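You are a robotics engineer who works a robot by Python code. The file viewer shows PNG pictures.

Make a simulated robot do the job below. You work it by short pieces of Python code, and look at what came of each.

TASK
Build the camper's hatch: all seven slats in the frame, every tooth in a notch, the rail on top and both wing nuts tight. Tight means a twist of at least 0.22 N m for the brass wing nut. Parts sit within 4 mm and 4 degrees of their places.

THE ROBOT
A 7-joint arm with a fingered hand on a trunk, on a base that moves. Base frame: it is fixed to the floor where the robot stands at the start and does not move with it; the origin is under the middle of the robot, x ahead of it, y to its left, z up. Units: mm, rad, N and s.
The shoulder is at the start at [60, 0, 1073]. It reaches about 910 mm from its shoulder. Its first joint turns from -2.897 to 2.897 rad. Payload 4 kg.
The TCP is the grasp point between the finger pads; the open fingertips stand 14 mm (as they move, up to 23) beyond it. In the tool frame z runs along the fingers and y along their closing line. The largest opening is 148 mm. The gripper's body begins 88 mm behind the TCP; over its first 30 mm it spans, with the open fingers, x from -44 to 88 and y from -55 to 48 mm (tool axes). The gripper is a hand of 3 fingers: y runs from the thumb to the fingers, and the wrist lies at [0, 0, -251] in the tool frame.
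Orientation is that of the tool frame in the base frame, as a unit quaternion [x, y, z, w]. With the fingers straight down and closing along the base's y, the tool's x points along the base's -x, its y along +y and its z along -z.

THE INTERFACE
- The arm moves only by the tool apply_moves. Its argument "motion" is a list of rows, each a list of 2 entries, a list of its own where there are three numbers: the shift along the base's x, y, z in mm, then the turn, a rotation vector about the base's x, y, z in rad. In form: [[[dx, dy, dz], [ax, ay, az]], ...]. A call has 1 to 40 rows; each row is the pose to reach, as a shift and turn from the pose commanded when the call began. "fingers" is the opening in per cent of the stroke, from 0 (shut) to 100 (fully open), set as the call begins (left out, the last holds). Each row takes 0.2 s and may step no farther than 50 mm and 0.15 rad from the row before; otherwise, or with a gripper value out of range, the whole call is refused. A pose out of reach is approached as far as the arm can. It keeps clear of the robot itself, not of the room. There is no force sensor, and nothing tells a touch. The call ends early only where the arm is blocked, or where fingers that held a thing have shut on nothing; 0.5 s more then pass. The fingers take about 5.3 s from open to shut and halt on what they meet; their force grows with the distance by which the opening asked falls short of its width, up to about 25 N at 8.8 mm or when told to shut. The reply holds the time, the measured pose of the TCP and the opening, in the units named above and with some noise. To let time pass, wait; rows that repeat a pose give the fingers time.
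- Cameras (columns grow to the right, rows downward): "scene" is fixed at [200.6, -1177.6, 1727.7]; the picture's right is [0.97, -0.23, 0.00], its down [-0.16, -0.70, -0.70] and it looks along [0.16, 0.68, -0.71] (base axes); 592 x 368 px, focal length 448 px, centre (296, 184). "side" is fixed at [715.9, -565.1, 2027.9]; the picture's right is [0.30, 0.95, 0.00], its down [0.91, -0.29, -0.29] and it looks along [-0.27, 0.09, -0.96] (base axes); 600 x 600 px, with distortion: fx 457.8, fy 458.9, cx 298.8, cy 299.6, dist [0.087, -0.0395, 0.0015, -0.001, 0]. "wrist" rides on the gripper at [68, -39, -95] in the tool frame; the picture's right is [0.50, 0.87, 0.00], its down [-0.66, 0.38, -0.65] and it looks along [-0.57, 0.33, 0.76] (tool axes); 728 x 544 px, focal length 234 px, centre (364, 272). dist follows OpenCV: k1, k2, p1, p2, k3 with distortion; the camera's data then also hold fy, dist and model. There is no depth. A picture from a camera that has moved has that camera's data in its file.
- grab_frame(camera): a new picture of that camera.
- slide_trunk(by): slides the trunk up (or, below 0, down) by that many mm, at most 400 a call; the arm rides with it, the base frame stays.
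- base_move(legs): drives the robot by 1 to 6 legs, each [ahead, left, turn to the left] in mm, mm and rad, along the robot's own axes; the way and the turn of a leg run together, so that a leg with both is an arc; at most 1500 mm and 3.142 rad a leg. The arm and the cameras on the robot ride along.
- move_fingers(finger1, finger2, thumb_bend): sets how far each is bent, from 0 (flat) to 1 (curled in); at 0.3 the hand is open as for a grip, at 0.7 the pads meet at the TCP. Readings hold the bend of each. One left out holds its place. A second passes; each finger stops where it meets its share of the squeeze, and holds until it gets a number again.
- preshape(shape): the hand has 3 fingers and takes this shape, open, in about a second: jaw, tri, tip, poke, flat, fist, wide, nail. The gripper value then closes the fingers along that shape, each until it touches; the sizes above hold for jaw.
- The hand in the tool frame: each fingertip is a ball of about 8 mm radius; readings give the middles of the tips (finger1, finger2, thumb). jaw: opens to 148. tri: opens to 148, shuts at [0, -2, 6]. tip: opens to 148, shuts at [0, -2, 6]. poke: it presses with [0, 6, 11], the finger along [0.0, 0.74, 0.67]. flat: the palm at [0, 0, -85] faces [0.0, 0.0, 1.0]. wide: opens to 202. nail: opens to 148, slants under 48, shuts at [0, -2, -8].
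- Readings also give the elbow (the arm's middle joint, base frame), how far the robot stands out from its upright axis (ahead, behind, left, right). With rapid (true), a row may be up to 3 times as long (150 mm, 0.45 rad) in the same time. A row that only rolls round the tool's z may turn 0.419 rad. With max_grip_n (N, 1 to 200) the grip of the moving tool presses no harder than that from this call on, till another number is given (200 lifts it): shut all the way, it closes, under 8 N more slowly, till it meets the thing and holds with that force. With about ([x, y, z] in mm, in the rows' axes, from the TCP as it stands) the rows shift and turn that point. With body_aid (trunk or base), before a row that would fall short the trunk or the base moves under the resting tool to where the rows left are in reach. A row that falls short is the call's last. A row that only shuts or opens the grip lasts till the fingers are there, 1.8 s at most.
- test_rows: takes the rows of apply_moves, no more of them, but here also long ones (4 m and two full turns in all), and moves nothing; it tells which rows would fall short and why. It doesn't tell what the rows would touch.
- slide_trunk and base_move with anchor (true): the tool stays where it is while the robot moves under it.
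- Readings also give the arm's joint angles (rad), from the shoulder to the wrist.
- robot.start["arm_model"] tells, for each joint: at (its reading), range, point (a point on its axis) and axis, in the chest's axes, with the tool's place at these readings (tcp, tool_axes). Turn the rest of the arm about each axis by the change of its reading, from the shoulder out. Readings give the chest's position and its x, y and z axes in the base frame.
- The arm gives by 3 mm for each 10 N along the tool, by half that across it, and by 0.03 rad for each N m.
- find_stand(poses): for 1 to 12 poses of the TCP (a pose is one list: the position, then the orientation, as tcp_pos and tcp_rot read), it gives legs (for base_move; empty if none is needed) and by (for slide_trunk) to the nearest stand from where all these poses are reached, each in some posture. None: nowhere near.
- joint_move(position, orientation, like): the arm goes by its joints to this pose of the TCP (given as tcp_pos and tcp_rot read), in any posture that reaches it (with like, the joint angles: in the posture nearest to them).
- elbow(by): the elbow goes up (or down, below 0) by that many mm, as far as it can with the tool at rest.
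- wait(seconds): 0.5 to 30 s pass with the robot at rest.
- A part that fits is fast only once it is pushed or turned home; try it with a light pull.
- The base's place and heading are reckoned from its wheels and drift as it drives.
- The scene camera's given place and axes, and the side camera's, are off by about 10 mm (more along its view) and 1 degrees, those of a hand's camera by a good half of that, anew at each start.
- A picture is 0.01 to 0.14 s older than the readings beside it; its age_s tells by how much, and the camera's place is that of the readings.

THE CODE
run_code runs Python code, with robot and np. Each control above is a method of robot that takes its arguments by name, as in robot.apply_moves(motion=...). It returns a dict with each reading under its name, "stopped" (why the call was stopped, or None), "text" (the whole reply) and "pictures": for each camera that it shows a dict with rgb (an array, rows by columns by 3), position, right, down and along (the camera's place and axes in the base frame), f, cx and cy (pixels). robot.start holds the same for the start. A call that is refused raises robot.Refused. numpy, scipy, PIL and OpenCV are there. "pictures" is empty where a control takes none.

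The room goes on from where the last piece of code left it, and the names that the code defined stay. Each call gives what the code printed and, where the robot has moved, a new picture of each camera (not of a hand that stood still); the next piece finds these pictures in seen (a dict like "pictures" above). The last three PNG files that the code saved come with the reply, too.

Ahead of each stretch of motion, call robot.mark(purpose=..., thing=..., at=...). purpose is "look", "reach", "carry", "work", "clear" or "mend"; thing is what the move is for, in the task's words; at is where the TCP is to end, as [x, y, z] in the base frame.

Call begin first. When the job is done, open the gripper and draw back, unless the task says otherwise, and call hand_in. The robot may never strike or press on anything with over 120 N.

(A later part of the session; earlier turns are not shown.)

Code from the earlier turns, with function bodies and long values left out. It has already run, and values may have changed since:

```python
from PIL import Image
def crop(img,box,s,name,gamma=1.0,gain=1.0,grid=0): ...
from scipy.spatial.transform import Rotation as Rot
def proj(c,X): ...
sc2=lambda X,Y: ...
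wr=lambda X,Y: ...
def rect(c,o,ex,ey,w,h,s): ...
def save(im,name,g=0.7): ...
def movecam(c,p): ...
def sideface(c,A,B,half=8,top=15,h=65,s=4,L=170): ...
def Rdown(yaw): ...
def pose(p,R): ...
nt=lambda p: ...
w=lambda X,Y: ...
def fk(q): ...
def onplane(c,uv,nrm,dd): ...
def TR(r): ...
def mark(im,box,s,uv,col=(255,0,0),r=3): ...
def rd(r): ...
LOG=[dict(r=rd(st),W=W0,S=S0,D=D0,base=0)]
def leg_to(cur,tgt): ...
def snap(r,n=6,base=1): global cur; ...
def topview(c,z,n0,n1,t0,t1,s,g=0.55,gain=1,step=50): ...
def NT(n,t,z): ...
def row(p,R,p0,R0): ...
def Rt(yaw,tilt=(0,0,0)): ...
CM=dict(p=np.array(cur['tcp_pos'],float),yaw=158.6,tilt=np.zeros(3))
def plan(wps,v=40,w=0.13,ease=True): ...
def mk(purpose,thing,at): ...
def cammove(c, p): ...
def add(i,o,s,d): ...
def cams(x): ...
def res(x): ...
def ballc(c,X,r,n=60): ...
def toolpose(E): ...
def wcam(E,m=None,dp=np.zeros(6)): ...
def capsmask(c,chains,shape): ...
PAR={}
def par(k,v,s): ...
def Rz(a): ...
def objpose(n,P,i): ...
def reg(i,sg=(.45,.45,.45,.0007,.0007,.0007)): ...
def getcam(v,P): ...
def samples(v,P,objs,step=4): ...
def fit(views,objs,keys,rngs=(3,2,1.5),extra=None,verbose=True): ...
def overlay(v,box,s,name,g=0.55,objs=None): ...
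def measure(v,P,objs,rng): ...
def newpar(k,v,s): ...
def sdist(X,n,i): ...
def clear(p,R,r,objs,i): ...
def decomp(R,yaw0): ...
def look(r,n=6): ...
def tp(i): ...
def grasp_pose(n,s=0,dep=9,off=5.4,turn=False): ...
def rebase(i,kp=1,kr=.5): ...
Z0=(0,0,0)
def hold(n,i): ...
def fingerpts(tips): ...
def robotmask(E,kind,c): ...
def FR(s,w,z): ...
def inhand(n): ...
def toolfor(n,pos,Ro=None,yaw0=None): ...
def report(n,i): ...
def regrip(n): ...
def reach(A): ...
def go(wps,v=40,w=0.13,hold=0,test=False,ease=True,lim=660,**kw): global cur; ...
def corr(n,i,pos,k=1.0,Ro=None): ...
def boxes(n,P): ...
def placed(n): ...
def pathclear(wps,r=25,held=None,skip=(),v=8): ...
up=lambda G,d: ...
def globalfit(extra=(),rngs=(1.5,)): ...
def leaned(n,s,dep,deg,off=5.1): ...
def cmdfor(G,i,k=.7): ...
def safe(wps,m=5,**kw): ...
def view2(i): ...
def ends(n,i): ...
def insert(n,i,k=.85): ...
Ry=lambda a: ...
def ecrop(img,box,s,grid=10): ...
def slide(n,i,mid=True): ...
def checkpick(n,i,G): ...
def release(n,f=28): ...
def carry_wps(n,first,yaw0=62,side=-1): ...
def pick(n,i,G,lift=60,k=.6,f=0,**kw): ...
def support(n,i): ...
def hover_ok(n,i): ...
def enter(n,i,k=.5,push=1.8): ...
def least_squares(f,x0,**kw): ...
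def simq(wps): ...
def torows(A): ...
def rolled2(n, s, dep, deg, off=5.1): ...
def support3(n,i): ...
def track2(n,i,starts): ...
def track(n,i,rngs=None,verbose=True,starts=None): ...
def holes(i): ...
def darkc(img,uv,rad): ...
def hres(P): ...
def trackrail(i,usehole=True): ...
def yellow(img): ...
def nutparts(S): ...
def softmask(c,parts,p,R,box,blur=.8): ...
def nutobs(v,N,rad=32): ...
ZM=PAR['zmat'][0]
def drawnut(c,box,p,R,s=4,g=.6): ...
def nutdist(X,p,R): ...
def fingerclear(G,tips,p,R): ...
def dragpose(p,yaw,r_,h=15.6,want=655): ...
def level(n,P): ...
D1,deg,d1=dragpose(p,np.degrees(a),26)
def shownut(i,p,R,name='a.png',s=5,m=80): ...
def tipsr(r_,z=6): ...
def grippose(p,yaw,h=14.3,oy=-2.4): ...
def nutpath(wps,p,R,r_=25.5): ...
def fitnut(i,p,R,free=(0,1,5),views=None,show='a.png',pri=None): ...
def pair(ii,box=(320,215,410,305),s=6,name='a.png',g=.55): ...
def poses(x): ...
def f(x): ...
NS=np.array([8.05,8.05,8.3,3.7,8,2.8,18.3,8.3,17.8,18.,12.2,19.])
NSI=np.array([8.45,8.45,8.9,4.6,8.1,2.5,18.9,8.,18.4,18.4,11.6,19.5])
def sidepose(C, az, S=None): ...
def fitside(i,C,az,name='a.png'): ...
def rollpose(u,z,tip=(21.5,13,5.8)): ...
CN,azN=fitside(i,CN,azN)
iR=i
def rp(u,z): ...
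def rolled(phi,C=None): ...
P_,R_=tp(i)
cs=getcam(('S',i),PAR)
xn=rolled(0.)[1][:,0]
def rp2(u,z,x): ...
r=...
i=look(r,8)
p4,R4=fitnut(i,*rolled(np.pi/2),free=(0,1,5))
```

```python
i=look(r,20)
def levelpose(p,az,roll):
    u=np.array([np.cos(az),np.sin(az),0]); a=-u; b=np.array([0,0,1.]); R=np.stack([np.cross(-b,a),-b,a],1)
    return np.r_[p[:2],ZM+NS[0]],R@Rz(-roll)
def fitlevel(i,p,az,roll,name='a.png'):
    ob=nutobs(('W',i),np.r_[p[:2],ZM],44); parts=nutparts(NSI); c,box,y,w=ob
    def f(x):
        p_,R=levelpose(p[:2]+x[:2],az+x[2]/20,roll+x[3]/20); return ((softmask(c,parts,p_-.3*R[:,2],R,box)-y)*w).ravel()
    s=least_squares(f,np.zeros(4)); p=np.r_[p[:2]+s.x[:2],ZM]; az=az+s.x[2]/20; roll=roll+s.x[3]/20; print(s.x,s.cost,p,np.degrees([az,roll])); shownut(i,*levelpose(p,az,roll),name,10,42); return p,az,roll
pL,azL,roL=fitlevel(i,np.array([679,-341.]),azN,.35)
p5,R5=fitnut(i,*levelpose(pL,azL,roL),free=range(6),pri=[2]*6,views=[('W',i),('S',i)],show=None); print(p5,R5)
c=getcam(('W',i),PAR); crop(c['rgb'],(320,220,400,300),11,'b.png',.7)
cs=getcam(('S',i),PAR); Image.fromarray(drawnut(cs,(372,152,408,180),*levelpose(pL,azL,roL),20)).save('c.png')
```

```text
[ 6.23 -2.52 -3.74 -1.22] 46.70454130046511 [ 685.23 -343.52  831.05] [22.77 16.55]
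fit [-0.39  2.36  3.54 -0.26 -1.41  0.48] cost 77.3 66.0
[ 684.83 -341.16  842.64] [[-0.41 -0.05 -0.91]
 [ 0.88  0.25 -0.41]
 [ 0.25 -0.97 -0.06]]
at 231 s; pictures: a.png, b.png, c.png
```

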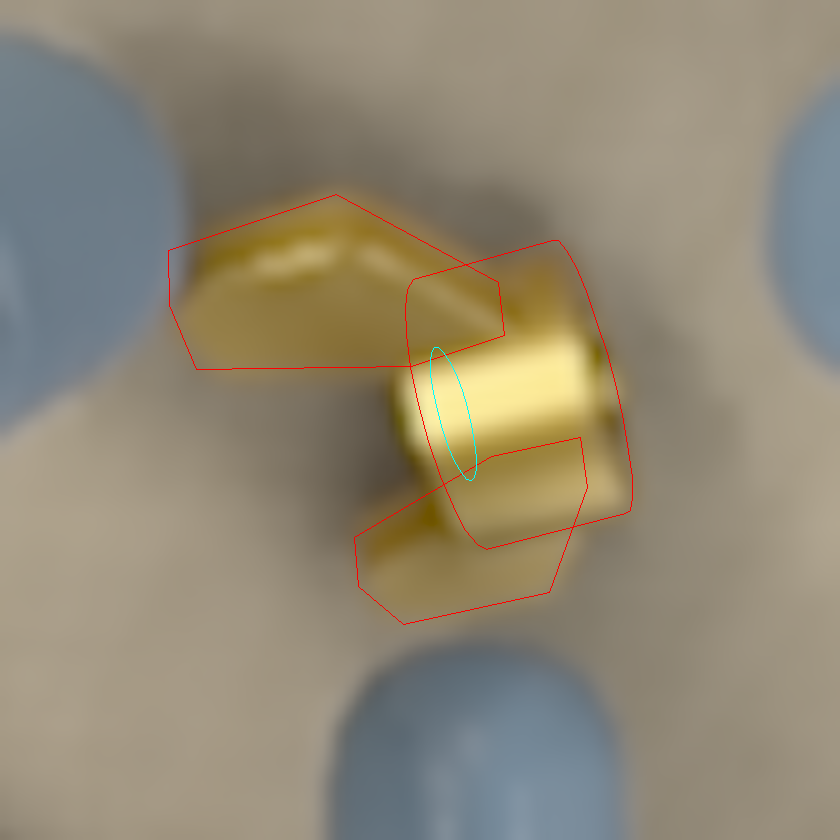

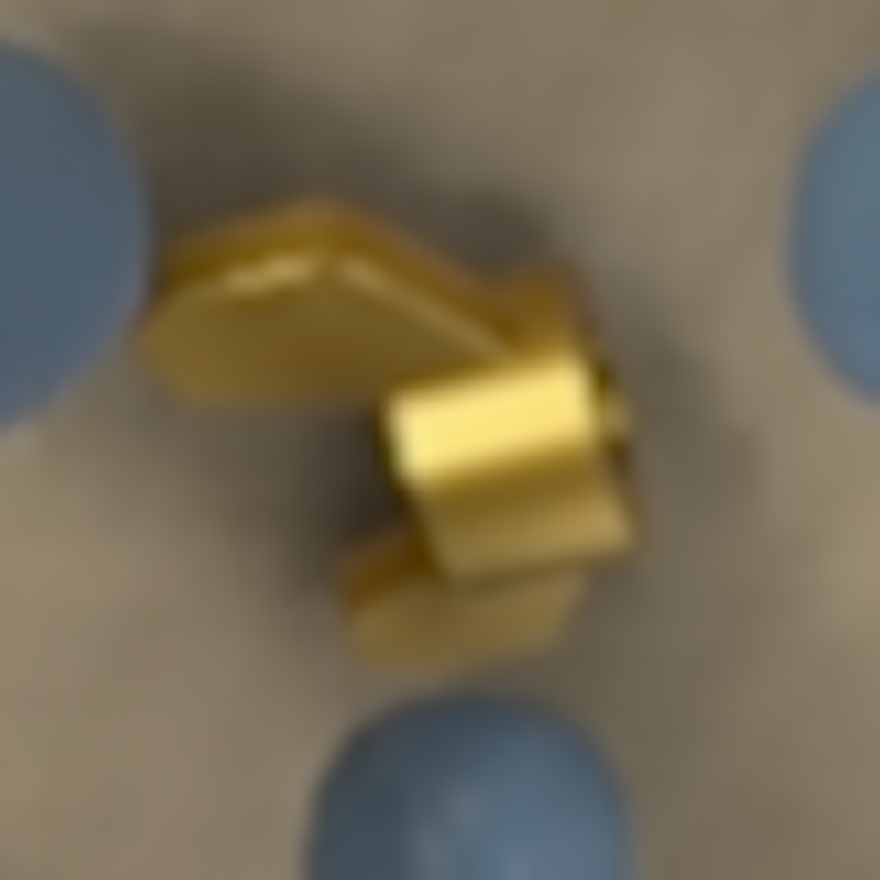

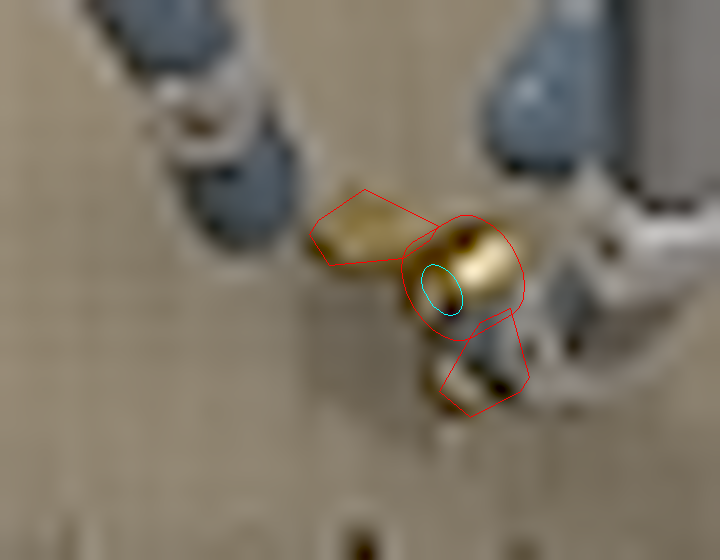

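```python
import time
POLY=np.vstack([NS[4:].reshape(-1,2),[NS[1]-.5,NS[2]]])
def cr(a,b): return np.stack([a[...,1]*b[...,2]-a[...,2]*b[...,1],a[...,2]*b[...,0]-a[...,0]*b[...,2],a[...,0]*b[...,1]-a[...,1]*b[...,0]],-1)
def closest(o):
    # o: (...,3) in nut axes -> closest points on hub and on the nearer wing
    rr=np.hypot(o[...,0],o[...,1])+1e-9; k=np.minimum(rr,NS[0])/rr; h=np.stack([o[...,0]*k,o[...,1]*k,np.clip(o[...,2],0,NS[2])],-1)
    sg=np.where(o[...,0]>0,1.,-1.); q=np.stack([o[...,0]*sg,o[...,2]],-1); A=POLY; Ed=np.roll(POLY,-1,0)-A; d=q[...,None,:]-A
    t=np.clip((d*Ed).sum(-1)/(Ed**2).sum(-1),0,1); c=A+t[...,None]*Ed; ds=((q[...,None,:]-c)**2).sum(-1); c=np.take_along_axis(c,ds.argmin(-1)[...,None,None],-2)[...,0,:]
    ins=((Ed[:,0]*d[...,1]-Ed[:,1]*d[...,0])>0).all(-1); c=np.where(ins[...,None],q,c)
    return np.stack([h,np.stack([c[...,0]*sg,np.clip(o[...,1],-NS[3]/2,NS[3]/2),c[...,1]],-1)],-2)
VW=np.array([[sg*x,y,z] for sg in(1,-1) for x,z in POLY[1:4] for y in(-NS[3]/2,NS[3]/2)])
def nutsim(p0,R0,path,T,muf,mum,zc,rho=8.,dt=5e-4,kf=1.5e5,rec=0):
    N=len(muf); com=np.stack([0*zc,0*zc,zc],1); R=R0.copy(); x=p0+np.einsum('nij,nj->ni',R,com); v=np.zeros((N,3)); w=np.zeros((N,3)); Ib=np.array([33.,100.,95.]); K=2+len(VW)+2
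    S=np.zeros((N,K,3)); mu=np.concatenate([np.repeat(mum[:,None],K-2,1),np.repeat(muf[:,None],2,1)],1); kk=np.r_[[1.5e5]*(K-2),kf,kf]; cd=120.; out=[]; n=np.zeros((N,K,3)); n[:,:-2,2]=1; Pl=np.zeros((N,K,3)); Pl[:,2:-2]=VW; b0=path(0)
    for st_ in range(int(T/dt)):
        b=path((st_+1)*dt); vb=(b-b0)/dt; b0=b
        d=-R[:,2,:2]; nn=np.linalg.norm(d,axis=1,keepdims=True); d=d/np.maximum(nn,.02)*NS[0]; Pl[:,0,:2]=d; Pl[:,1,:2]=d; Pl[:,1,2]=NS[2]
        Pl[:,-2:]=closest(np.einsum('nji,nj->ni',R,b-x)+com); r_=(Pl-com[:,None])@R.transpose(0,2,1); X=x[:,None]+r_
        pen=-X[...,2]; e=X[:,-2:]-b[:,None]; L=np.linalg.norm(e,axis=2); pen[:,-2:]=rho-L; n[:,-2:]=e/(L[...,None]+1e-9)
        vr=v[:,None]+cr(w[:,None],r_); vr[:,-2:]-=vb[:,None]; vn=(vr*n).sum(2); Fn=np.where(pen>0,np.maximum(kk*pen-1.5*cd*vn,0),0)
        vt=vr-vn[...,None]*n; S+=vt*dt; S-=(S*n).sum(2)[...,None]*n; lim=mu*Fn; S*=np.minimum(1,lim/(1e5*np.linalg.norm(S,axis=2)+1e-9))[...,None]
        Ft=-1e5*S-cd*.6*vt; Ft*=np.minimum(1,lim/(np.linalg.norm(Ft,axis=2)+1e-9))[...,None]; F=Fn[...,None]*n+Ft
        v+=(F.sum(1)+[0,0,-9810])*dt; tb=np.einsum('nji,nj->ni',R,cr(r_,F).sum(1)); wb=np.einsum('nji,nj->ni',R,w); wb+=(tb-cr(wb,wb*Ib))/Ib*dt; w=np.einsum('nij,nj->ni',R,wb)*(1-3*dt)
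        x+=v*dt; R=Rot.from_rotvec(w*dt).as_matrix()@R
        if rec and st_%rec==0: out.append((x-np.einsum('nij,nj->ni',R,com),R.copy()))
    return (x-np.einsum('nij,nj->ni',R,com),R) if not rec else out
def polypath(W,ts):
    def f(t):
        k=min(np.searchsorted(ts,t,'right')-1,len(ts)-2); a=min(1,(t-ts[k])/(ts[k+1]-ts[k])); return W[:,k]*(1-a)+W[:,k+1]*a
    return f
# replay of the failed roll: world x = u, y = x_n
mf,mm,dx=[a.ravel() for a in np.meshgrid([.1,.2,.35,.6,1.],[.2,.35,.6,1.],[0,1.,2.],indexing='ij')]; N=len(mf)
p0,R0=sidepose(np.zeros(3),0.); p0[2]-=ZM
W=np.array([[-.7,.5,26.2],[-.7,.5,25.3],[3.5,.5,25.],[7.8,.5,23.5],[12.3,-.7,23.2],[16.5,-1.7,22.4],[20.7,-2.3,21.],[24.8,-2.5,18.8],[28.5,-2.5,16.8],[31,-2.5,16.5]])[None]+np.stack([dx,.6*dx,0*dx],1)[:,None]
t0=time.time(); out=nutsim(np.tile(p0,(N,1)),np.tile(R0,(N,1,1)),polypath(W,np.arange(10)*.15),1.7,mf,mm,np.full(N,6.7),rec=100); print(time.time()-t0)
for k in range(N): print(mf[k],mm[k],dx[k],'mid',out[9][0][k].round(1),np.degrees(np.arcsin(out[9][1][k][2,[2,0]])).round(),'end',out[-1][0][k].round(1),np.degrees(np.arcsin(np.clip(out[-1][1][k][2,[2,0]],-1,1))).round())
```

```text
1.37446928024292
0.1 0.2 0.0 mid [12.6 -1.4  7.9] [0. 6.] end [ 4.5 -5.7 11.1] [-30.  -0.]
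0.1 0.2 1.0 mid [ 3.1 -0.  11.1] [-30.  -0.] end [ 3.1 -0.  11.1] [-30.  -0.]
0.1 0.2 2.0 mid [ 3.1 -0.  11.1] [-30.   0.] end [ 3.1 -0.  11.1] [-30.   0.]
0.1 0.35 0.0 mid [11.1 -1.3  7.8] [1. 6.] end [ 6.7  3.4 11.1] [-30.  -0.]
0.1 0.35 1.0 mid [ 3.2 -0.  11.1] [-30.   0.] end [ 3.2 -0.  11.1] [-30.   0.]
0.1 0.35 2.0 mid [ 3.2  0.  11.1] [-30.  -0.] end [ 3.2  0.  11.1] [-30.  -0.]
0.1 0.6 0.0 mid [ 9.6 -1.5  7.8] [1. 7.] end [ 9.2 -3.3  8. ] [-0. 20.]
0.1 0.6 1.0 mid [ 3.2 -0.  11.1] [-30.   0.] end [ 3.2 -0.  11.1] [-30.   0.]
0.1 0.6 2.0 mid [ 3.2 -0.  11.1] [-30.   0.] end [ 3.2 -0.  11.1] [-30.   0.]
0.1 1.0 0.0 mid [ 8.8 -1.6  7.8] [1. 7.] end [ 8.5 -2.8  8. ] [-0. 17.]
0.1 1.0 1.0 mid [ 3.2 -0.  11.1] [-30.  -0.] end [ 3.2 -0.  11.1] [-30.  -0.]
0.1 1.0 2.0 mid [ 3.2  0.  11.1] [-30.  -0.] end [ 3.2  0.  11.1] [-30.  -0.]
0.2 0.2 0.0 mid [10.6 -0.6  7.7] [2. 1.] end [ 0.8  3.5 11.1] [-30.  -0.]
0.2 0.2 1.0 mid [ 5.5 -0.4  8. ] [-0. -1.] end [ 5.5 -0.6  8. ] [-0.  0.]
0.2 0.2 2.0 mid [ 3.2  0.  11.1] [-30.   0.] end [ 3.2  0.  11.1] [-30.   0.]
0.2 0.35 0.0 mid [10.3 -0.6  7.7] [2. 1.] end [ 5.5  4.6 11.1] [-30.  -0.]
0.2 0.35 1.0 mid [ 9.  -0.8  7.8] [2. 0.] end [ 3.8  2.  11.1] [-30.   0.]
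0.2 0.35 2.0 mid [ 3.2 -0.  11.1] [-30.   0.] end [ 3.2 -0.  11.1] [-30.   0.]
0.2 0.6 0.0 mid [ 9.5 -0.6  7.7] [2. 1.] end [ 4.6  3.6 11.1] [-30.  -0.]
0.2 0.6 1.0 mid [ 3.2 -0.  11.1] [-30.   0.] end [ 3.2 -0.  11.1] [-30.   0.]
0.2 0.6 2.0 mid [ 3.2 -0.  11.1] [-30.   0.] end [ 3.2 -0.  11.1] [-30.   0.]
0.2 1.0 0.0 mid [ 8.7 -0.5  7.7] [2. 1.] end [ 4.   2.4 11.1] [-30.   0.]
0.2 1.0 1.0 mid [ 3.2 -0.  11.1] [-30.   0.] end [ 3.2 -0.  11.1] [-30.   0.]
0.2 1.0 2.0 mid [ 3.2 -0.  11.1] [-30.   0.] end [ 3.2 -0.  11.1] [-30.   0.]
0.35 0.2 0.0 mid [ 5.4 -0.2  7.9] [ 1. -1.] end [ 5.2 -2.1  8. ] [-0. 14.]
0.35 0.2 1.0 mid [ 5.2 -0.2  8. ] [-0. -3.] end [5.2 0.5 8. ] [-0. -8.]
0.35 0.2 2.0 mid [ 3.   0.  11.1] [-30.   0.] end [ 3.   0.  11.1] [-30.   0.]
0.35 0.35 0.0 mid [ 9.4 -0.2  7.6] [ 4. -0.] end [19.1 -0.8 -0.1] [90. -0.]
0.35 0.35 1.0 mid [ 7.7 -0.3  7.9] [ 0. -2.] end [ 1.5  2.1 11.1] [-30.  -0.]
0.35 0.35 2.0 mid [ 3.2  0.  11.1] [-30.   0.] end [ 3.2  0.  11.1] [-30.   0.]
0.35 0.6 0.0 mid [ 9.  -0.3  7.7] [ 4. -1.] end [ 3.6  4.9 11.1] [-30.   0.]
0.35 0.6 1.0 mid [ 7.9 -0.4  7.9] [-1. -3.] end [ 2.9  2.7 11.1] [-30.   0.]
0.35 0.6 2.0 mid [ 3.2 -0.  11.1] [-30.   0.] end [ 3.2 -0.  11.1] [-30.   0.]
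0.35 1.0 0.0 mid [ 8.9 -0.3  7.7] [ 4. -1.] end [ 4.2  4.6 11.1] [-30.  -0.]
0.35 1.0 1.0 mid [ 7.9 -0.4  7.9] [-1. -3.] end [ 3.1  2.8 11.1] [-30.   0.]
0.35 1.0 2.0 mid [ 3.2 -0.  11.1] [-30.   0.] end [ 3.2 -0.  11.1] [-30.   0.]
0.6 0.2 0.0 mid [ 4.9 -0.1  8. ] [-0. -1.] end [ 4.9 -0.2  8. ] [-0. -0.]
0.6 0.2 1.0 mid [ 5.1 -0.2  8. ] [-0. -3.] end [5.1 0.6 8. ] [-0. -9.]
0.6 0.2 2.0 mid [ 6.4 -0.4  8. ] [-0. -6.] end [6.6 1.3 8. ] [ -0. -18.]
0.6 0.35 0.0 mid [ 7.7 -0.1  7.8] [ 1. -1.] end [15.7 -1.6 -0.1] [90.  0.]
0.6 0.35 1.0 mid [ 7.7 -0.3  7.9] [ 0. -2.] end [ 1.5  2.6 11.1] [-30.   0.]
0.6 0.35 2.0 mid [ 7.8 -0.7  8. ] [-1. -5.] end [ 7.7 -2.2  8. ] [-0.  6.]
0.6 0.6 0.0 mid [ 8.  -0.2  7.9] [-1. -1.] end [18.1 -1.6 -0.1] [90. -0.]
0.6 0.6 1.0 mid [ 7.9 -0.4  7.9] [-1. -3.] end [ 2.8  4.1 11.1] [-30.   0.]
0.6 0.6 2.0 mid [ 7.8 -0.8  8.1] [-2. -6.] end [ 7.9 -2.1  8. ] [-0.  3.]
0.6 1.0 0.0 mid [ 8.  -0.2  7.9] [-1. -1.] end [17.8 -1.3 -0.1] [90. -0.]
0.6 1.0 1.0 mid [ 7.9 -0.4  7.9] [-1. -3.] end [ 3.   4.1 11.1] [-30.  -0.]
0.6 1.0 2.0 mid [ 7.8 -0.8  8.1] [-2. -6.] end [ 7.9 -2.1  8. ] [-0.  3.]
1.0 0.2 0.0 mid [ 5.  -0.1  8. ] [ 0. -1.] end [ 4.9 -0.4  8. ] [-0.  1.]
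1.0 0.2 1.0 mid [ 5.1 -0.2  8. ] [-0. -3.] end [5.1 0.6 8. ] [-0. -9.]
1.0 0.2 2.0 mid [ 6.4 -0.4  8. ] [-0. -6.] end [6.6 1.3 8. ] [ -0. -18.]
1.0 0.35 0.0 mid [ 7.7 -0.1  7.8] [ 1. -1.] end [15.8 -1.6 -0.1] [90. -0.]
1.0 0.35 1.0 mid [ 7.7 -0.3  7.9] [ 0. -2.] end [ 1.7  2.4 11.1] [-30.   0.]
1.0 0.35 2.0 mid [ 7.8 -0.7  8. ] [-1. -5.] end [ 2.3  0.2 11.1] [-30.   0.]
1.0 0.6 0.0 mid [ 8.  -0.2  7.9] [-1. -1.] end [18.1 -1.6 -0.1] [90. -0.]
1.0 0.6 1.0 mid [ 7.9 -0.4  7.9] [-1. -3.] end [ 2.7  4.5 11.1] [-30.   0.]
1.0 0.6 2.0 mid [ 7.8 -0.8  8.1] [-2. -6.] end [ 2.5  0.3 11.1] [-30.   0.]
1.0 1.0 0.0 mid [ 8.  -0.2  7.9] [-1. -1.] end [17.8 -1.4 -0.1] [90. -0.]
1.0 1.0 1.0 mid [ 7.9 -0.4  7.9] [-1. -3.] end [ 3.   4.4 11.1] [-30.  -0.]
1.0 1.0 2.0 mid [ 7.8 -0.8  8.1] [-2. -6.] end [ 2.7  0.2 11.1] [-30.   0.]
at 231 s; pictures: none, as the robot has not moved
```

```python
rng=np.random.default_rng(1)
def liftW(P):
    # P: beta(deg, heading in u/x axes), side offset, a1, a2, h2, a3, h3, side2, side3
    b=np.radians(P[:,0]); d=np.stack([np.cos(b),np.sin(b),0*b],1); e=np.stack([-np.sin(b),np.cos(b),0*b],1); z=np.array([0,0,1.]); O=np.array([-13,17.5,8.2])+e*P[:,1:2]
    return np.stack([O-d*14,O+d*P[:,2:3],O+d*P[:,3:4]+z*P[:,4:5].clip(0)+e*P[:,7:8],O+d*P[:,5:6]+z*P[:,6:7].clip(0)+e*P[:,8:9]],1),d
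def trial(P,M,seed=0,det=False):
    g=np.random.default_rng(seed); N=len(P)*M; W,d=liftW(np.repeat(P,M,0)); tl=lambda a:np.tile(a,(len(P),)+(1,)*(a.ndim-1))
    mf=tl(g.uniform(.25,1.4,M)); mm=tl(g.uniform(.3,.9,M)); zc=tl(g.uniform(6,7.5,M)); off=tl(np.c_[g.normal(0,1.,(M,2)),g.uniform(0,1.5,M)])-d*tl(g.uniform(0,2,(M,1))); az=tl(g.normal(0,.05,M))
    p0,R0=levelpose(np.zeros(3),0.,np.radians(19.5)); p0[2]-=ZM; R0=Rot.from_rotvec(az[:,None]*[0,0,1]).as_matrix()@R0
    p,R=nutsim(np.tile(p0,(N,1)),R0,polypath(W+off[:,None],np.array([0,.35,.7,1.05])),1.35,mf,mm,zc)
    ok=R[:,2,2]>.9
    return (ok,p,R,mf,mm,zc,off) if det else (ok+.2*R[:,2,2]).reshape(len(P),M).mean(1)/1.2
mean=np.array([-55,-2,-4,4,5,14,9,0,0.]); sd=np.array([15,3,3,4,3,5,4,2.5,4])
t0=time.time()
for it in range(4):
    P=mean+sd*rng.normal(size=(60,9)); P[0]=mean; sc=trial(P,14,it); el=np.argsort(-sc)[:10]; print(it,sc[0].round(2),sc[el].round(2),round(time.time()-t0)); mean=P[el].mean(0); sd=.5*sd+.5*P[el].std(0); print(mean,sd)
```

```text
0 0.35 [1.   0.94 0.87 0.81 0.68 0.66 0.55 0.55 0.55 0.54] 10
[-55.27  -0.91  -4.74   3.51   5.38  17.02  10.63   0.22   0.53] [14.81  2.85  2.5   3.26  2.88  3.74  3.72  2.54  3.66]
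1 0.87 [1. 1. 1. 1. 1. 1. 1. 1. 1. 1.] 19
[-53.29  -1.05  -5.92   2.85   7.31  18.98  13.66  -0.94   0.35] [13.92  2.26  2.03  3.39  2.46  3.09  3.69  2.58  3.82]
2 1.0 [1. 1. 1. 1. 1. 1. 1. 1. 1. 1.] 29
[-54.04  -0.37  -6.52   2.48   6.91  22.54  16.55  -0.66   0.99] [11.78  1.89  1.85  2.88  2.15  2.75  2.86  2.57  3.95]
3 1.0 [1. 1. 1. 1. 1. 1. 1. 1. 1. 1.] 38
[-59.14  -0.35  -6.16   3.93   7.73  24.54  18.85  -0.93   1.72] [9.69 1.95 1.84 2.28 2.18 2.46 2.83 2.5  4.39]
at 231 s; pictures: none, as the robot has not moved
```

```python
PB=np.array([[-57,-.5,-6,3.5,7.5,22,17.5,-.7,1.]])
ok,pe,Re,mf,mm,zc,off=trial(PB,500,11,True); print(ok.mean(),pe[ok].mean(0),pe[ok].std(0),np.percentile(np.degrees(np.arctan2(Re[ok,1,0],Re[ok,0,0])),[5,50,95]),mf[~ok],mm[~ok],off[~ok])
W,d=liftW(PB); Rl=Rz(azL); Wb=np.r_[pL[:2],ZM]+W[0]@Rl.T; print(Wb,[nt(w) for w in Wb])
r0=33; yawL=CM['yaw']; thumb=np.array([0,-r0+.5,6.])
wl=[(w-Rt(yawL,Z0)@thumb,yawL,Z0) for w in Wb]
print(CM,wl[0]); P_,R_=tp(i); print('thumb now',(P_+R_@[0,-25.5,5.8]-np.r_[pL[:2],ZM])@Rl,W[0])
pl_,Rl_=levelpose(pL,azL,np.radians(19))
print(fingerclear((P_,yawL,Z0),cur['fingertips'],pl_,Rl_).round(1))
o=nutpath(wl[:2],pl_,Rl_,r0); print(o[:,:,:3].min(2).round(1).T)
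```

```text
0.994 [ 9.59 -4.22 -0.06] [2.27 2.32 0.02] [17.2  55.39 86.96] [0.29 0.3  0.27] [0.32 0.32 0.31] [[-0.72  0.6   0.93]
 [-0.32  1.7   1.16]
 [ 2.28  0.56  0.29]]
[[ 654.61 -324.96  839.25]
 [ 661.23 -329.46  839.25]
 [ 668.69 -335.38  846.75]
 [ 684.94 -344.38  856.75]] [array([727.33, -71.44, 839.25]), array([735.11, -73.3 , 839.25]), array([744.19, -76.19, 846.75]), array([762.58, -78.83, 856.75])]
{'p': array([ 678.09, -341.24,  851.95]), 'yaw': np.float64(63.350016597226904), 'tilt': array([-0., -0.,  0.])} (array([ 683.66, -339.53,  845.25]), np.float64(63.350016597226904), (0, 0, 0))
thumb now [-21.96  24.18  16.09] [[-21.04  28.97   8.2 ]
 [-16.69  22.26   8.2 ]
 [-12.1   13.91  15.7 ]
 [ -0.6   -0.68  25.7 ]]
[[12.3 15.2 21.8 -0.2]
 [ 5.7 18.6  4.3  0.3]
 [14.4  1.1 28.2  0.3]]
[[20.  21.  22.  23.3 24.9 26.3 27.3 28.1 28.9]
 [ 4.6  3.3  2.3  1.8  2.2  3.3  4.9  6.6  8.3]
 [ 7.3  6.8  6.3  5.7  4.7  3.2  1.4 -0.4 -2.1]]
at 231 s; pictures: none, as the robot has not moved
```

```python
r0=40; thumb=np.array([0,-r0+.5,6.3]); iL=i
wl=[cmdfor((w-Rt(yawL,Z0)@thumb+[0,0,.2],yawL,Z0),iL,.6) for w in Wb]
w0=[(.5*CM['p']+.5*wl[0][0]+[0,0,2.5],None,None),wl[0]]
A=plan(w0,2.8,.13); 
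for k,a in enumerate(A): print(k,fingerclear((a[:3],a[3],a[4:]),tipsr(min(r0,25.5+14*.2*(k+1))),pl_,Rl_)[:,:3].min(1).round(1))
mk('mend','wing nut',wl[-1][0])
r=go(w0,v=2.8,fingers=43)
i=look(r,8); pL2,azL2,roL2=fitlevel(i,pL,azL,roL); P_,R_=tp(i); print('thumb now',(P_+R_@cur['fingertips'][2]-np.r_[pL2[:2],ZM])@Rz(azL2))
```

```text
0 [15.3  4.   2.2]
1 [19.9  5.7  2.9]
2 [24.5  8.   3.6]
3 [29.1 10.4  4.4]
4 [33.3 12.9  5.7]
5 [35.  13.3  5.4]
6 [35.6 13.3  5.1]
7 [35.7 13.3  5. ]
t 232.4 nt [766.16 -74.29 845.1 ] err [ 0.22  1.36 -0.13] mrad [ 3.17  0.34 -0.64] open 63.0 tips [[34.6, 19.7, 6.4], [-35.3, 19.8, 6.1], [-0.6, -40.0, 6.1]] q [-0.349, 1.306, -0.567, 0.812, 0.607, 1.147, 0.003] elbow [ 458.  -62. 1202.] chest z 1142.6 ["joints allow a turn about the tool's z of: [3.142, -3.316]"]
[-0.74  0.39 -0.23  0.25] 59.54577760524669 [ 684.48 -343.13  831.05] [22.12 17.28]
thumb now [-21.71  29.57   7.98]
at 232 s; pictures: scene, wrist, side, a.png
```

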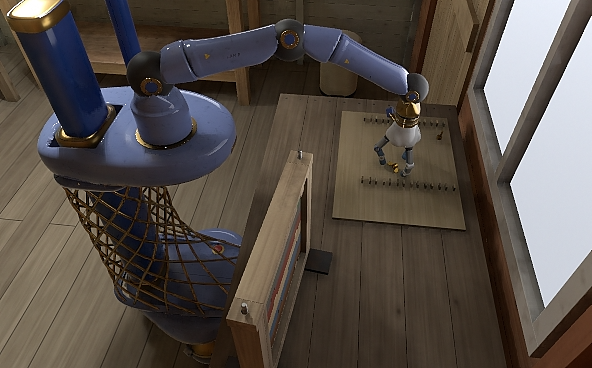

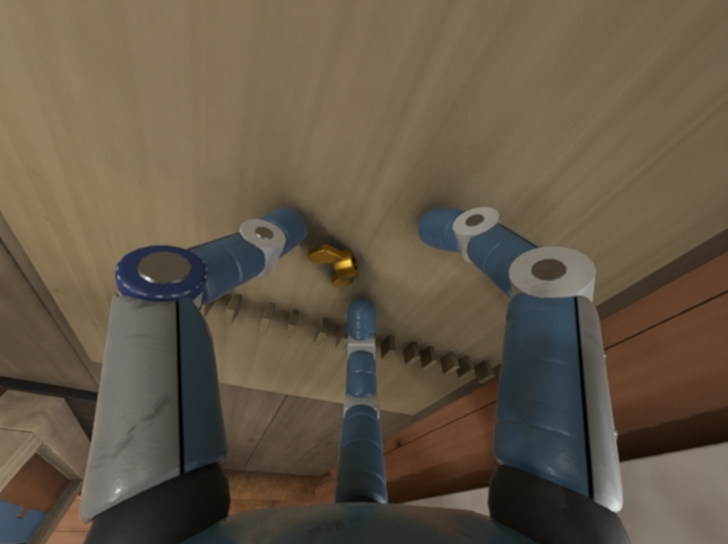

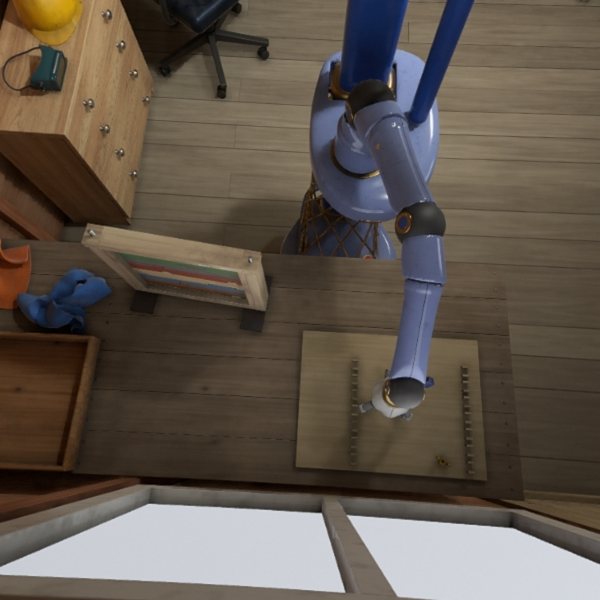

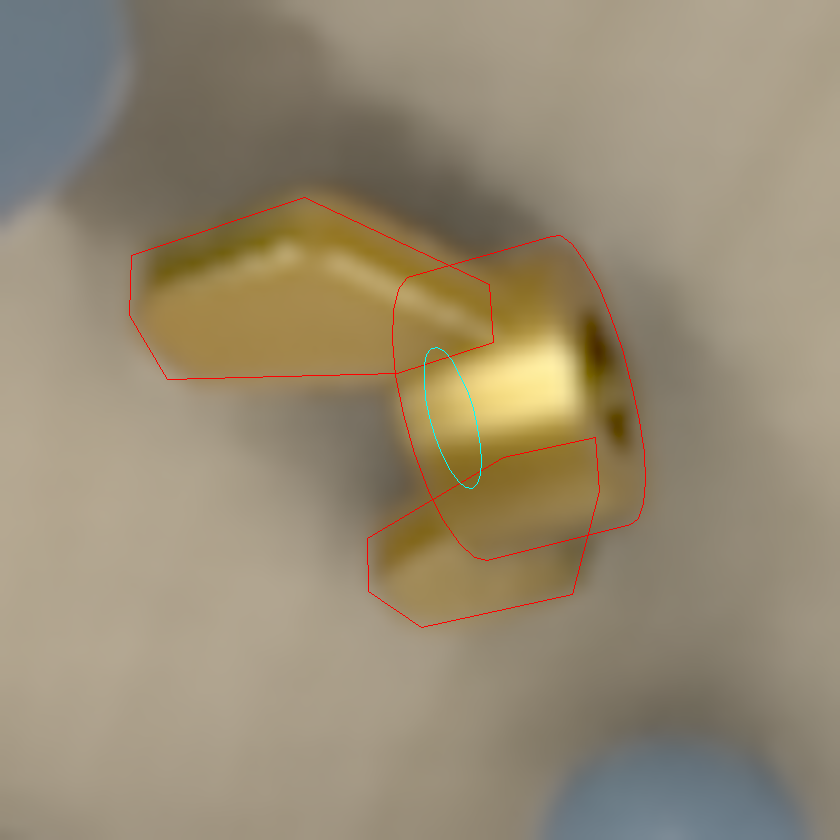

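```python
Wb=np.r_[pL2[:2],ZM]+W[0]@Rz(azL2).T; thumb=np.array([-.3,-39.8,6.1])
wl=[cmdfor((w-Rt(yawL,Z0)@thumb+[0,0,.1],yawL,Z0),i,.8) for w in Wb]
r=go(wl[1:],v=4)
i=look(r,8)
p4,R4=fitnut(i,np.r_[pL2[:2],ZM]+Rz(azL2)@[9.6,-4.2,0],Rz(azL2+np.radians(55)),free=(0,1,5)); print(p4,nt(p4),np.degrees(np.arctan2(R4[1,0],R4[0,0])))
```

```text
Traceback (most recent call last):
  File "code99", line 3, in <module>
    r=go(wl[1:],v=4)
  File "code23", line 12, in go
    if rr.max()>lim: raise RuntimeError('reach %s'%rr)
                     ^^^^^^^^^^^^^^^^^^^^^^^^^^^^^^^^^
RuntimeError: reach [637.21 641.08 644.66 647.38 649.52 651.85 654.68 657.61 660.65 663.79 667.03 668.85 669.52]
at 232 s; pictures: none, as the robot has not moved
```

```python
axl=np.cross(d1,[0,0,1.]); tls=[np.radians(a_)*axl for a_ in (0,1,2.3,5)]
wl=[cmdfor((w-Rt(yawL,t_)@thumb+[0,0,.1],yawL,t_),i,.8) for w,t_ in zip(Wb,tls)]
print(reach(plan(wl[1:],4,.13)).max())
r=go(wl[1:],v=4)
i=look(r,8)
p4,R4=fitnut(i,np.r_[pL2[:2],ZM]+Rz(azL2)@[9.6,-4.2,0],Rz(azL2+np.radians(55)),free=(0,1,5)); print(p4,nt(p4),np.degrees(np.arctan2(R4[1,0],R4[0,0])))
```

```text
646.8961840849477
t 235.1 nt [801.36 -83.6  866.4 ] err [-0.13 -0.14  0.09] mrad [ 5.8   6.75 -0.13] open 63.1 tips [[34.6, 19.7, 6.4], [-35.3, 19.8, 6.1], [-0.6, -40.0, 6.1]] q [-0.288, 1.337, -0.569, 0.654, 0.604, 1.169, 0.019] elbow [ 464.  -85. 1190.] chest z 1142.6 ["joints allow a turn about the tool's z of: [2.967, -3.142]"]
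fit [ 2.52 -5.54  0.05] cost 436.9 141.3
[ 697.48 -348.95  831.05] [775.92 -78.66 831.05] 77.25085893221174
at 235 s; pictures: scene, wrist, side, a.png
```

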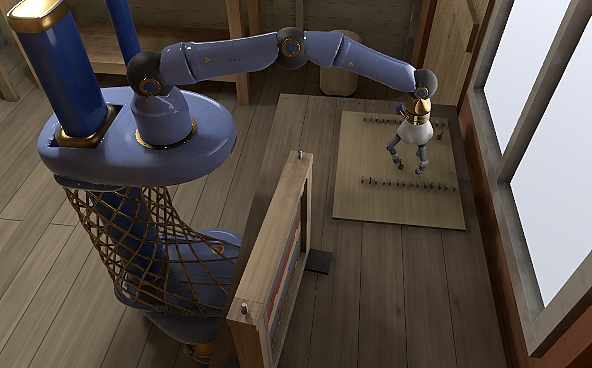

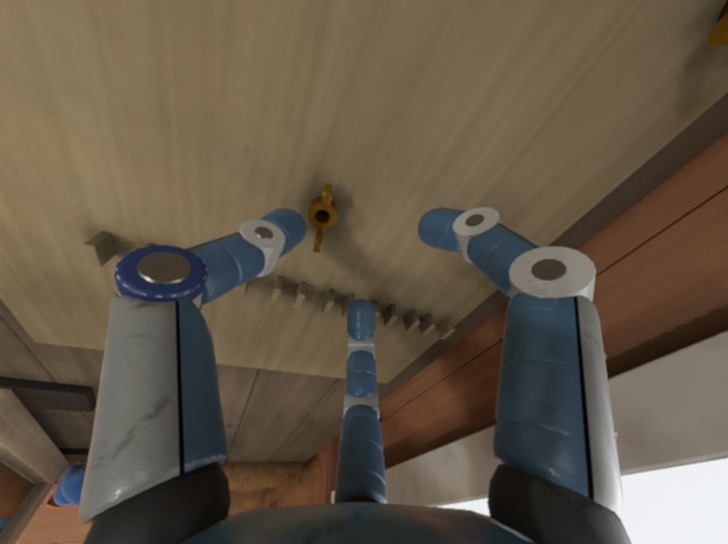

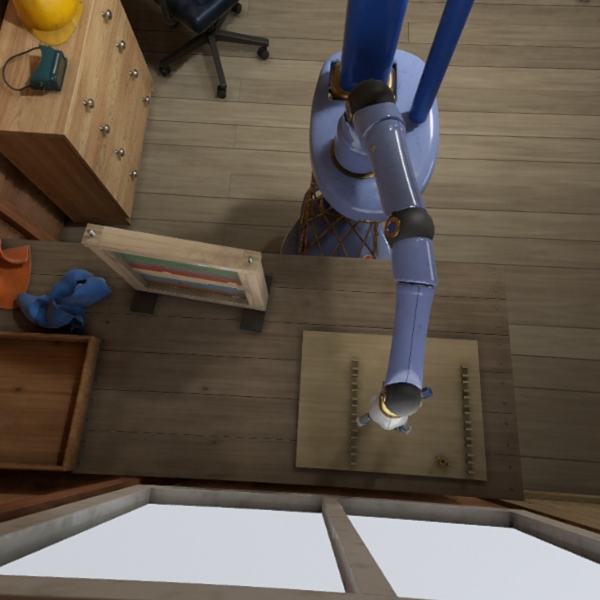

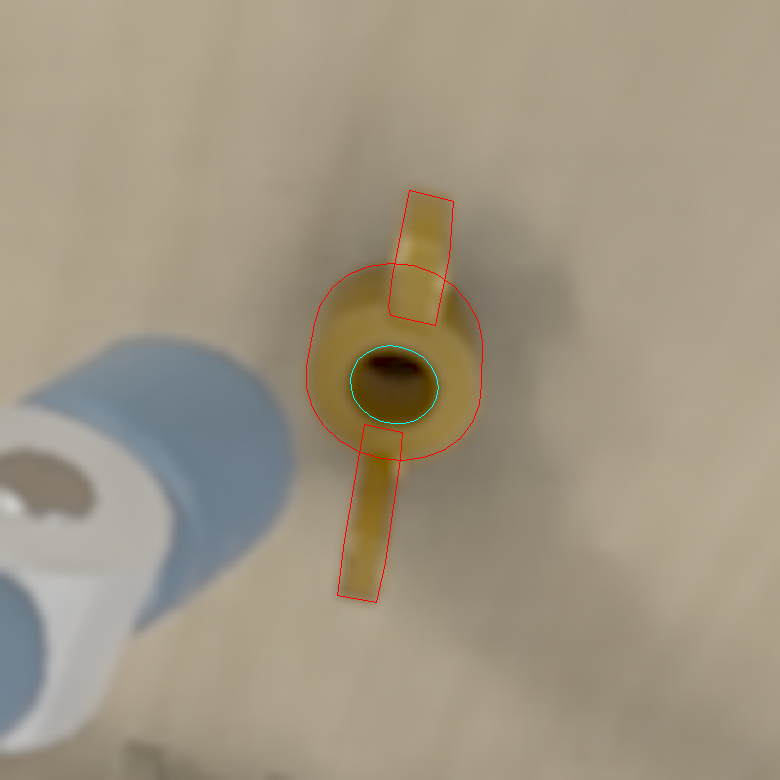

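```python
yw=np.degrees(np.arctan2(R4[1,0],R4[0,0])); Hh=grippose(p4,yw,42,-2)
mk('reach','wing nut',p4+[0,0,3])
r=go([(CM['p']+[0,0,7]-6*d1,None,None),Hh],v=12,w=.1)
r=robot.preshape(shape='nail'); print(r['text'])
r=go([up(Hh,-6)],fingers=24)
i=look(r,8); print(cur)
```

```text
t 236.7 nt [779.24 -78.3  872.5 ] err [ 1.27 -0.41 -0.55] mrad [ 0.31  2.81 -1.3 ] open 63.1 tips [[34.6, 19.7, 6.4], [-35.3, 19.8, 6.1], [-0.6, -40.0, 6.1]] q [-0.295, 1.312, -0.531, 0.67, 0.541, 1.25, -0.192] elbow [ 464.  -79. 1196.] chest z 1142.6 ["joints allow a turn about the tool's z of: [3.316, -2.967]"]
time: 237.6
tcp_pos: [701.1, -349.6, 872.8]
tcp_rot: [0.782, 0.623, 0.0, -0.001]
opening: 141.0
shape: nail
bend: [0.3, 0.3, 0.32]
fingertips: [[69.7, 41.0, 7.2], [-69.5, 39.4, 6.3], [-1.1, -81.3, 7.2]]
joint angles: [-0.295, 1.314, -0.531, 0.665, 0.541, 1.253, -0.188]
elbow: [405.3, -239.7, 1195.8]
trunk travel left (down, up): [-578.0, 12.0]
robot x, y, heading: [15.9, -172.4, -0.37]
stands out: [764.0, 327.0, 343.0, 303.0]
chest position: [16.6, -172.4, 1142.6]
chest axes: [[0.931, -0.365, -0.0001], [0.365, 0.931, -0.0001], [0.0002, 0.0, 1.0]]
t 238.3 nt [777.14 -78.14 868.7 ] err [-0.63  0.49  1.65] mrad [ 1.88  4.06 -2.86] open 121.9 tips [[55.7, 31.8, 5.8], [-57.0, 32.1, 6.2], [0.4, -66.1, 6.3]] q [-0.298, 1.316, -0.529, 0.682, 0.543, 1.236, -0.194] elbow [ 465.  -82. 1199.] chest z 1142.6 ["joints allow a turn about the tool's z of: [3.316, -2.967]"]
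{'stopped': None, 'time': 238.3, 'tcp_pos': [698.8, -348.9, 868.7], 'tcp_rot': [0.782, 0.623, -0.001, -0.002], 'opening': 121.9, 'shape': 'nail', 'bend': [0.39, 0.39, 0.36], 'fingertips': [[55.7, 31.8, 5.8], [-57.0, 32.1, 6.2], [0.4, -66.1, 6.3]], 'joint angles': [-0.298, 1.316, -0.529, 0.682, 0.543, 1.236, -0.194], 'elbow': [405.6, -241.6, 1199.1], "joints allow a turn about the tool's z of": [3.316, -2.967], 'trunk travel left (down, up)': [-578.0, 12.0], 'robot x, y, heading': [15.9, -172.4, -0.37], 'stands out': [759.0, 327.0, 343.0, 303.0], 'chest position': [16.6, -172.4, 1142.6], 'chest axes': [[0.931, -0.365, -0.0001], [0.365, 0.931, -0.0001], [0.0001, 0.0001, 1.0]]}
at 239 s; pictures: scene, wrist, side
```

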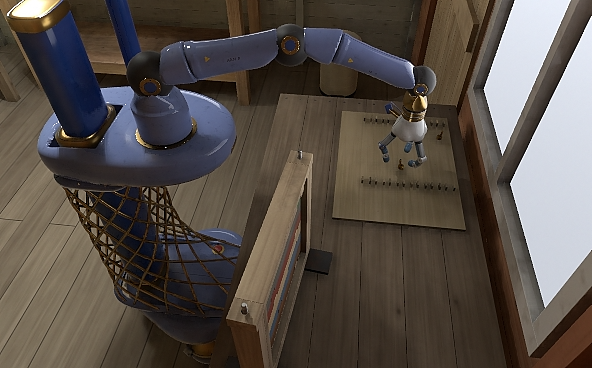

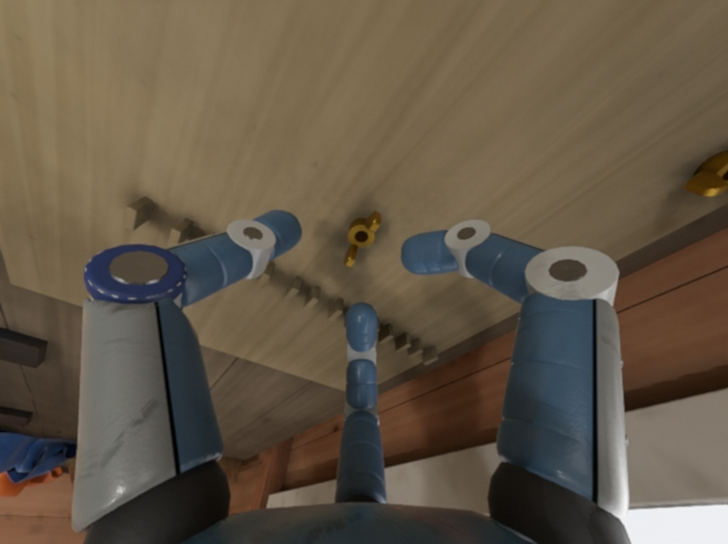

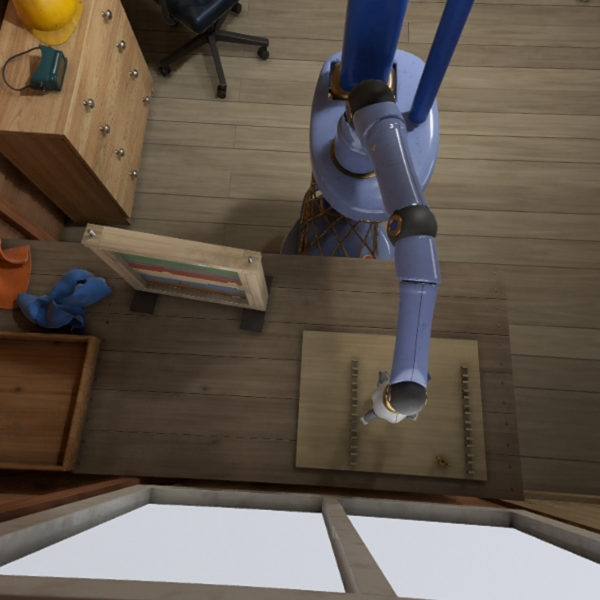

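```python
r=go([up(Hh,-16)],v=2.5,fingers=24)
i=look(r,12); print(cur['bend'])
cs=getcam(('S',i),PAR); u=proj(cs,p4)[0].astype(int); crop(cs['rgb'],(u[0]-30,u[1]-38,u[0]+35,u[1]+14),14,'b.png',.6)
crop(LOG[i]['W']['rgb'],(240,180,490,360),4,'a.png',.6);
```

```text
t 241.3 nt [777.29 -77.97 858.6 ] err [-0.43  0.59  1.55] mrad [ 1.56  1.25 -2.86] open 34.8 tips [[21.6, 13.7, -8.3], [-22.1, 13.0, -8.2], [0.1, -25.7, -7.9]] q [-0.295, 1.333, -0.524, 0.677, 0.543, 1.222, -0.194] elbow [ 463.  -82. 1188.] chest z 1142.6 ["joints allow a turn about the tool's z of: [3.316, -2.967]"]
[0.65, 0.65, 0.53]
at 241 s; pictures: scene, wrist, side, b.png, a.png
```

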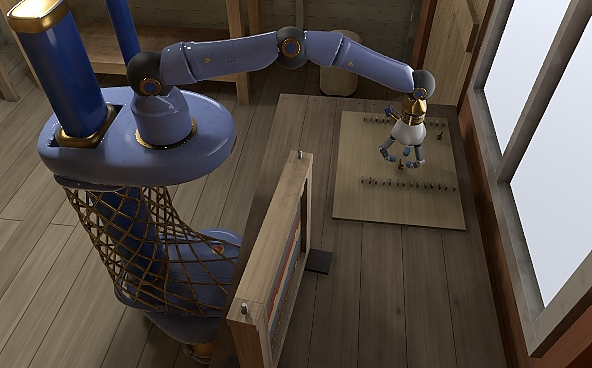

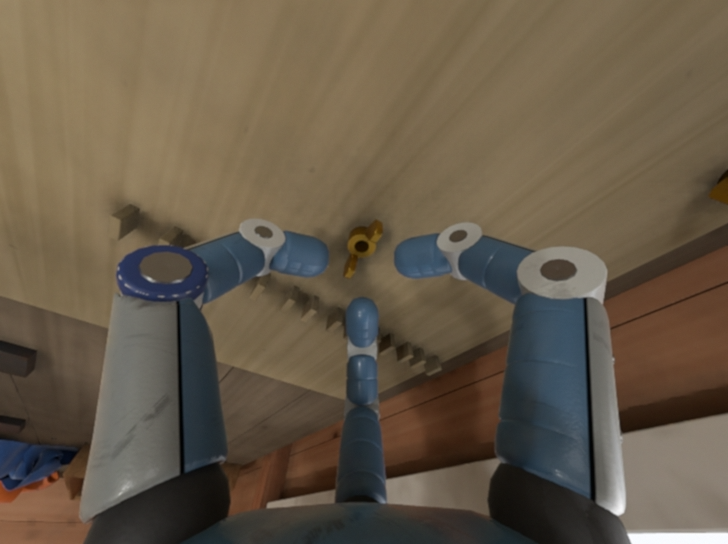

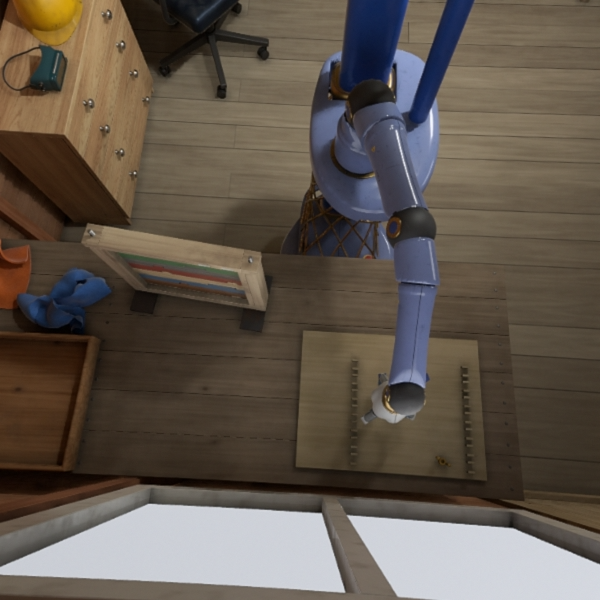

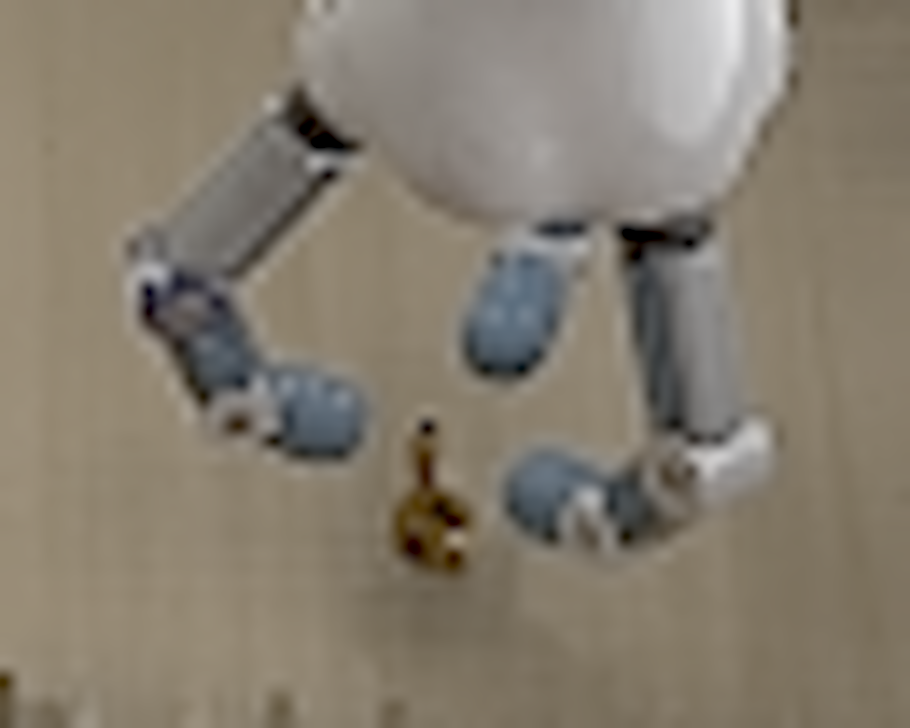

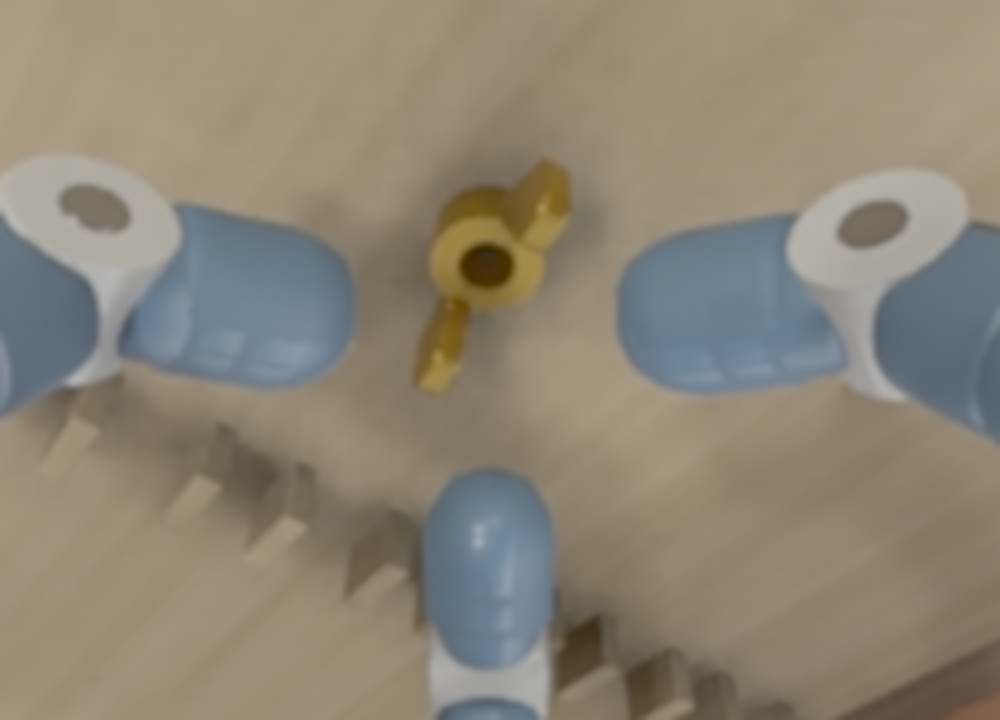

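```python
p5,R5=fitnut(i,p4,R4,show=None); print(p5,np.degrees(np.arctan2(R5[1,0],R5[0,0])))
p5=.3*p4+.7*p5; yw=.5*yw+.5*np.degrees(np.arctan2(R5[1,0],R5[0,0]))
Gg=grippose(p5,yw,-0.5,-1.6); Gc=cmdfor(Gg,i,.6)
r=go([up(Gc,4),Gc],v=7)
i=look(r,8); p6,R6=fitnut(i,p5,R5); P_,R_=tp(i); print('in tool',(p6-P_)@R_, P_-Gg[0],P_-Gc[0])
cs=getcam(('S',i),PAR); u=proj(cs,p4)[0].astype(int); crop(cs['rgb'],(u[0]-30,u[1]-38,u[0]+35,u[1]+14),14,'b.png',.6);
```

```text
fit [ 1.03 -0.38 -0.28] cost 162.4 125.4
[ 698.51 -349.34  831.05] 76.43749147467884
t 242.8 nt [778.82 -77.5  830.  ] err [0.54 0.49 0.39] mrad [1.49 1.86 2.85] open 34.8 tips [[21.6, 13.7, -8.3], [-22.1, 13.0, -8.2], [0.1, -25.7, -7.9]] q [-0.281, 1.395, -0.511, 0.63, 0.543, 1.201, -0.182] elbow [ 467.  -84. 1170.] chest z 1142.6 ["joints allow a turn about the tool's z of: [3.316, -2.967]"]
fit [-0.24  0.27 -0.47] cost 184.7 176.0
in tool [ 0.18 -2.12 -0.27] [ 0.23 -0.02  0.23] [-0.07 -0.21  1.17]
at 243 s; pictures: scene, wrist, side, a.png, b.png
```

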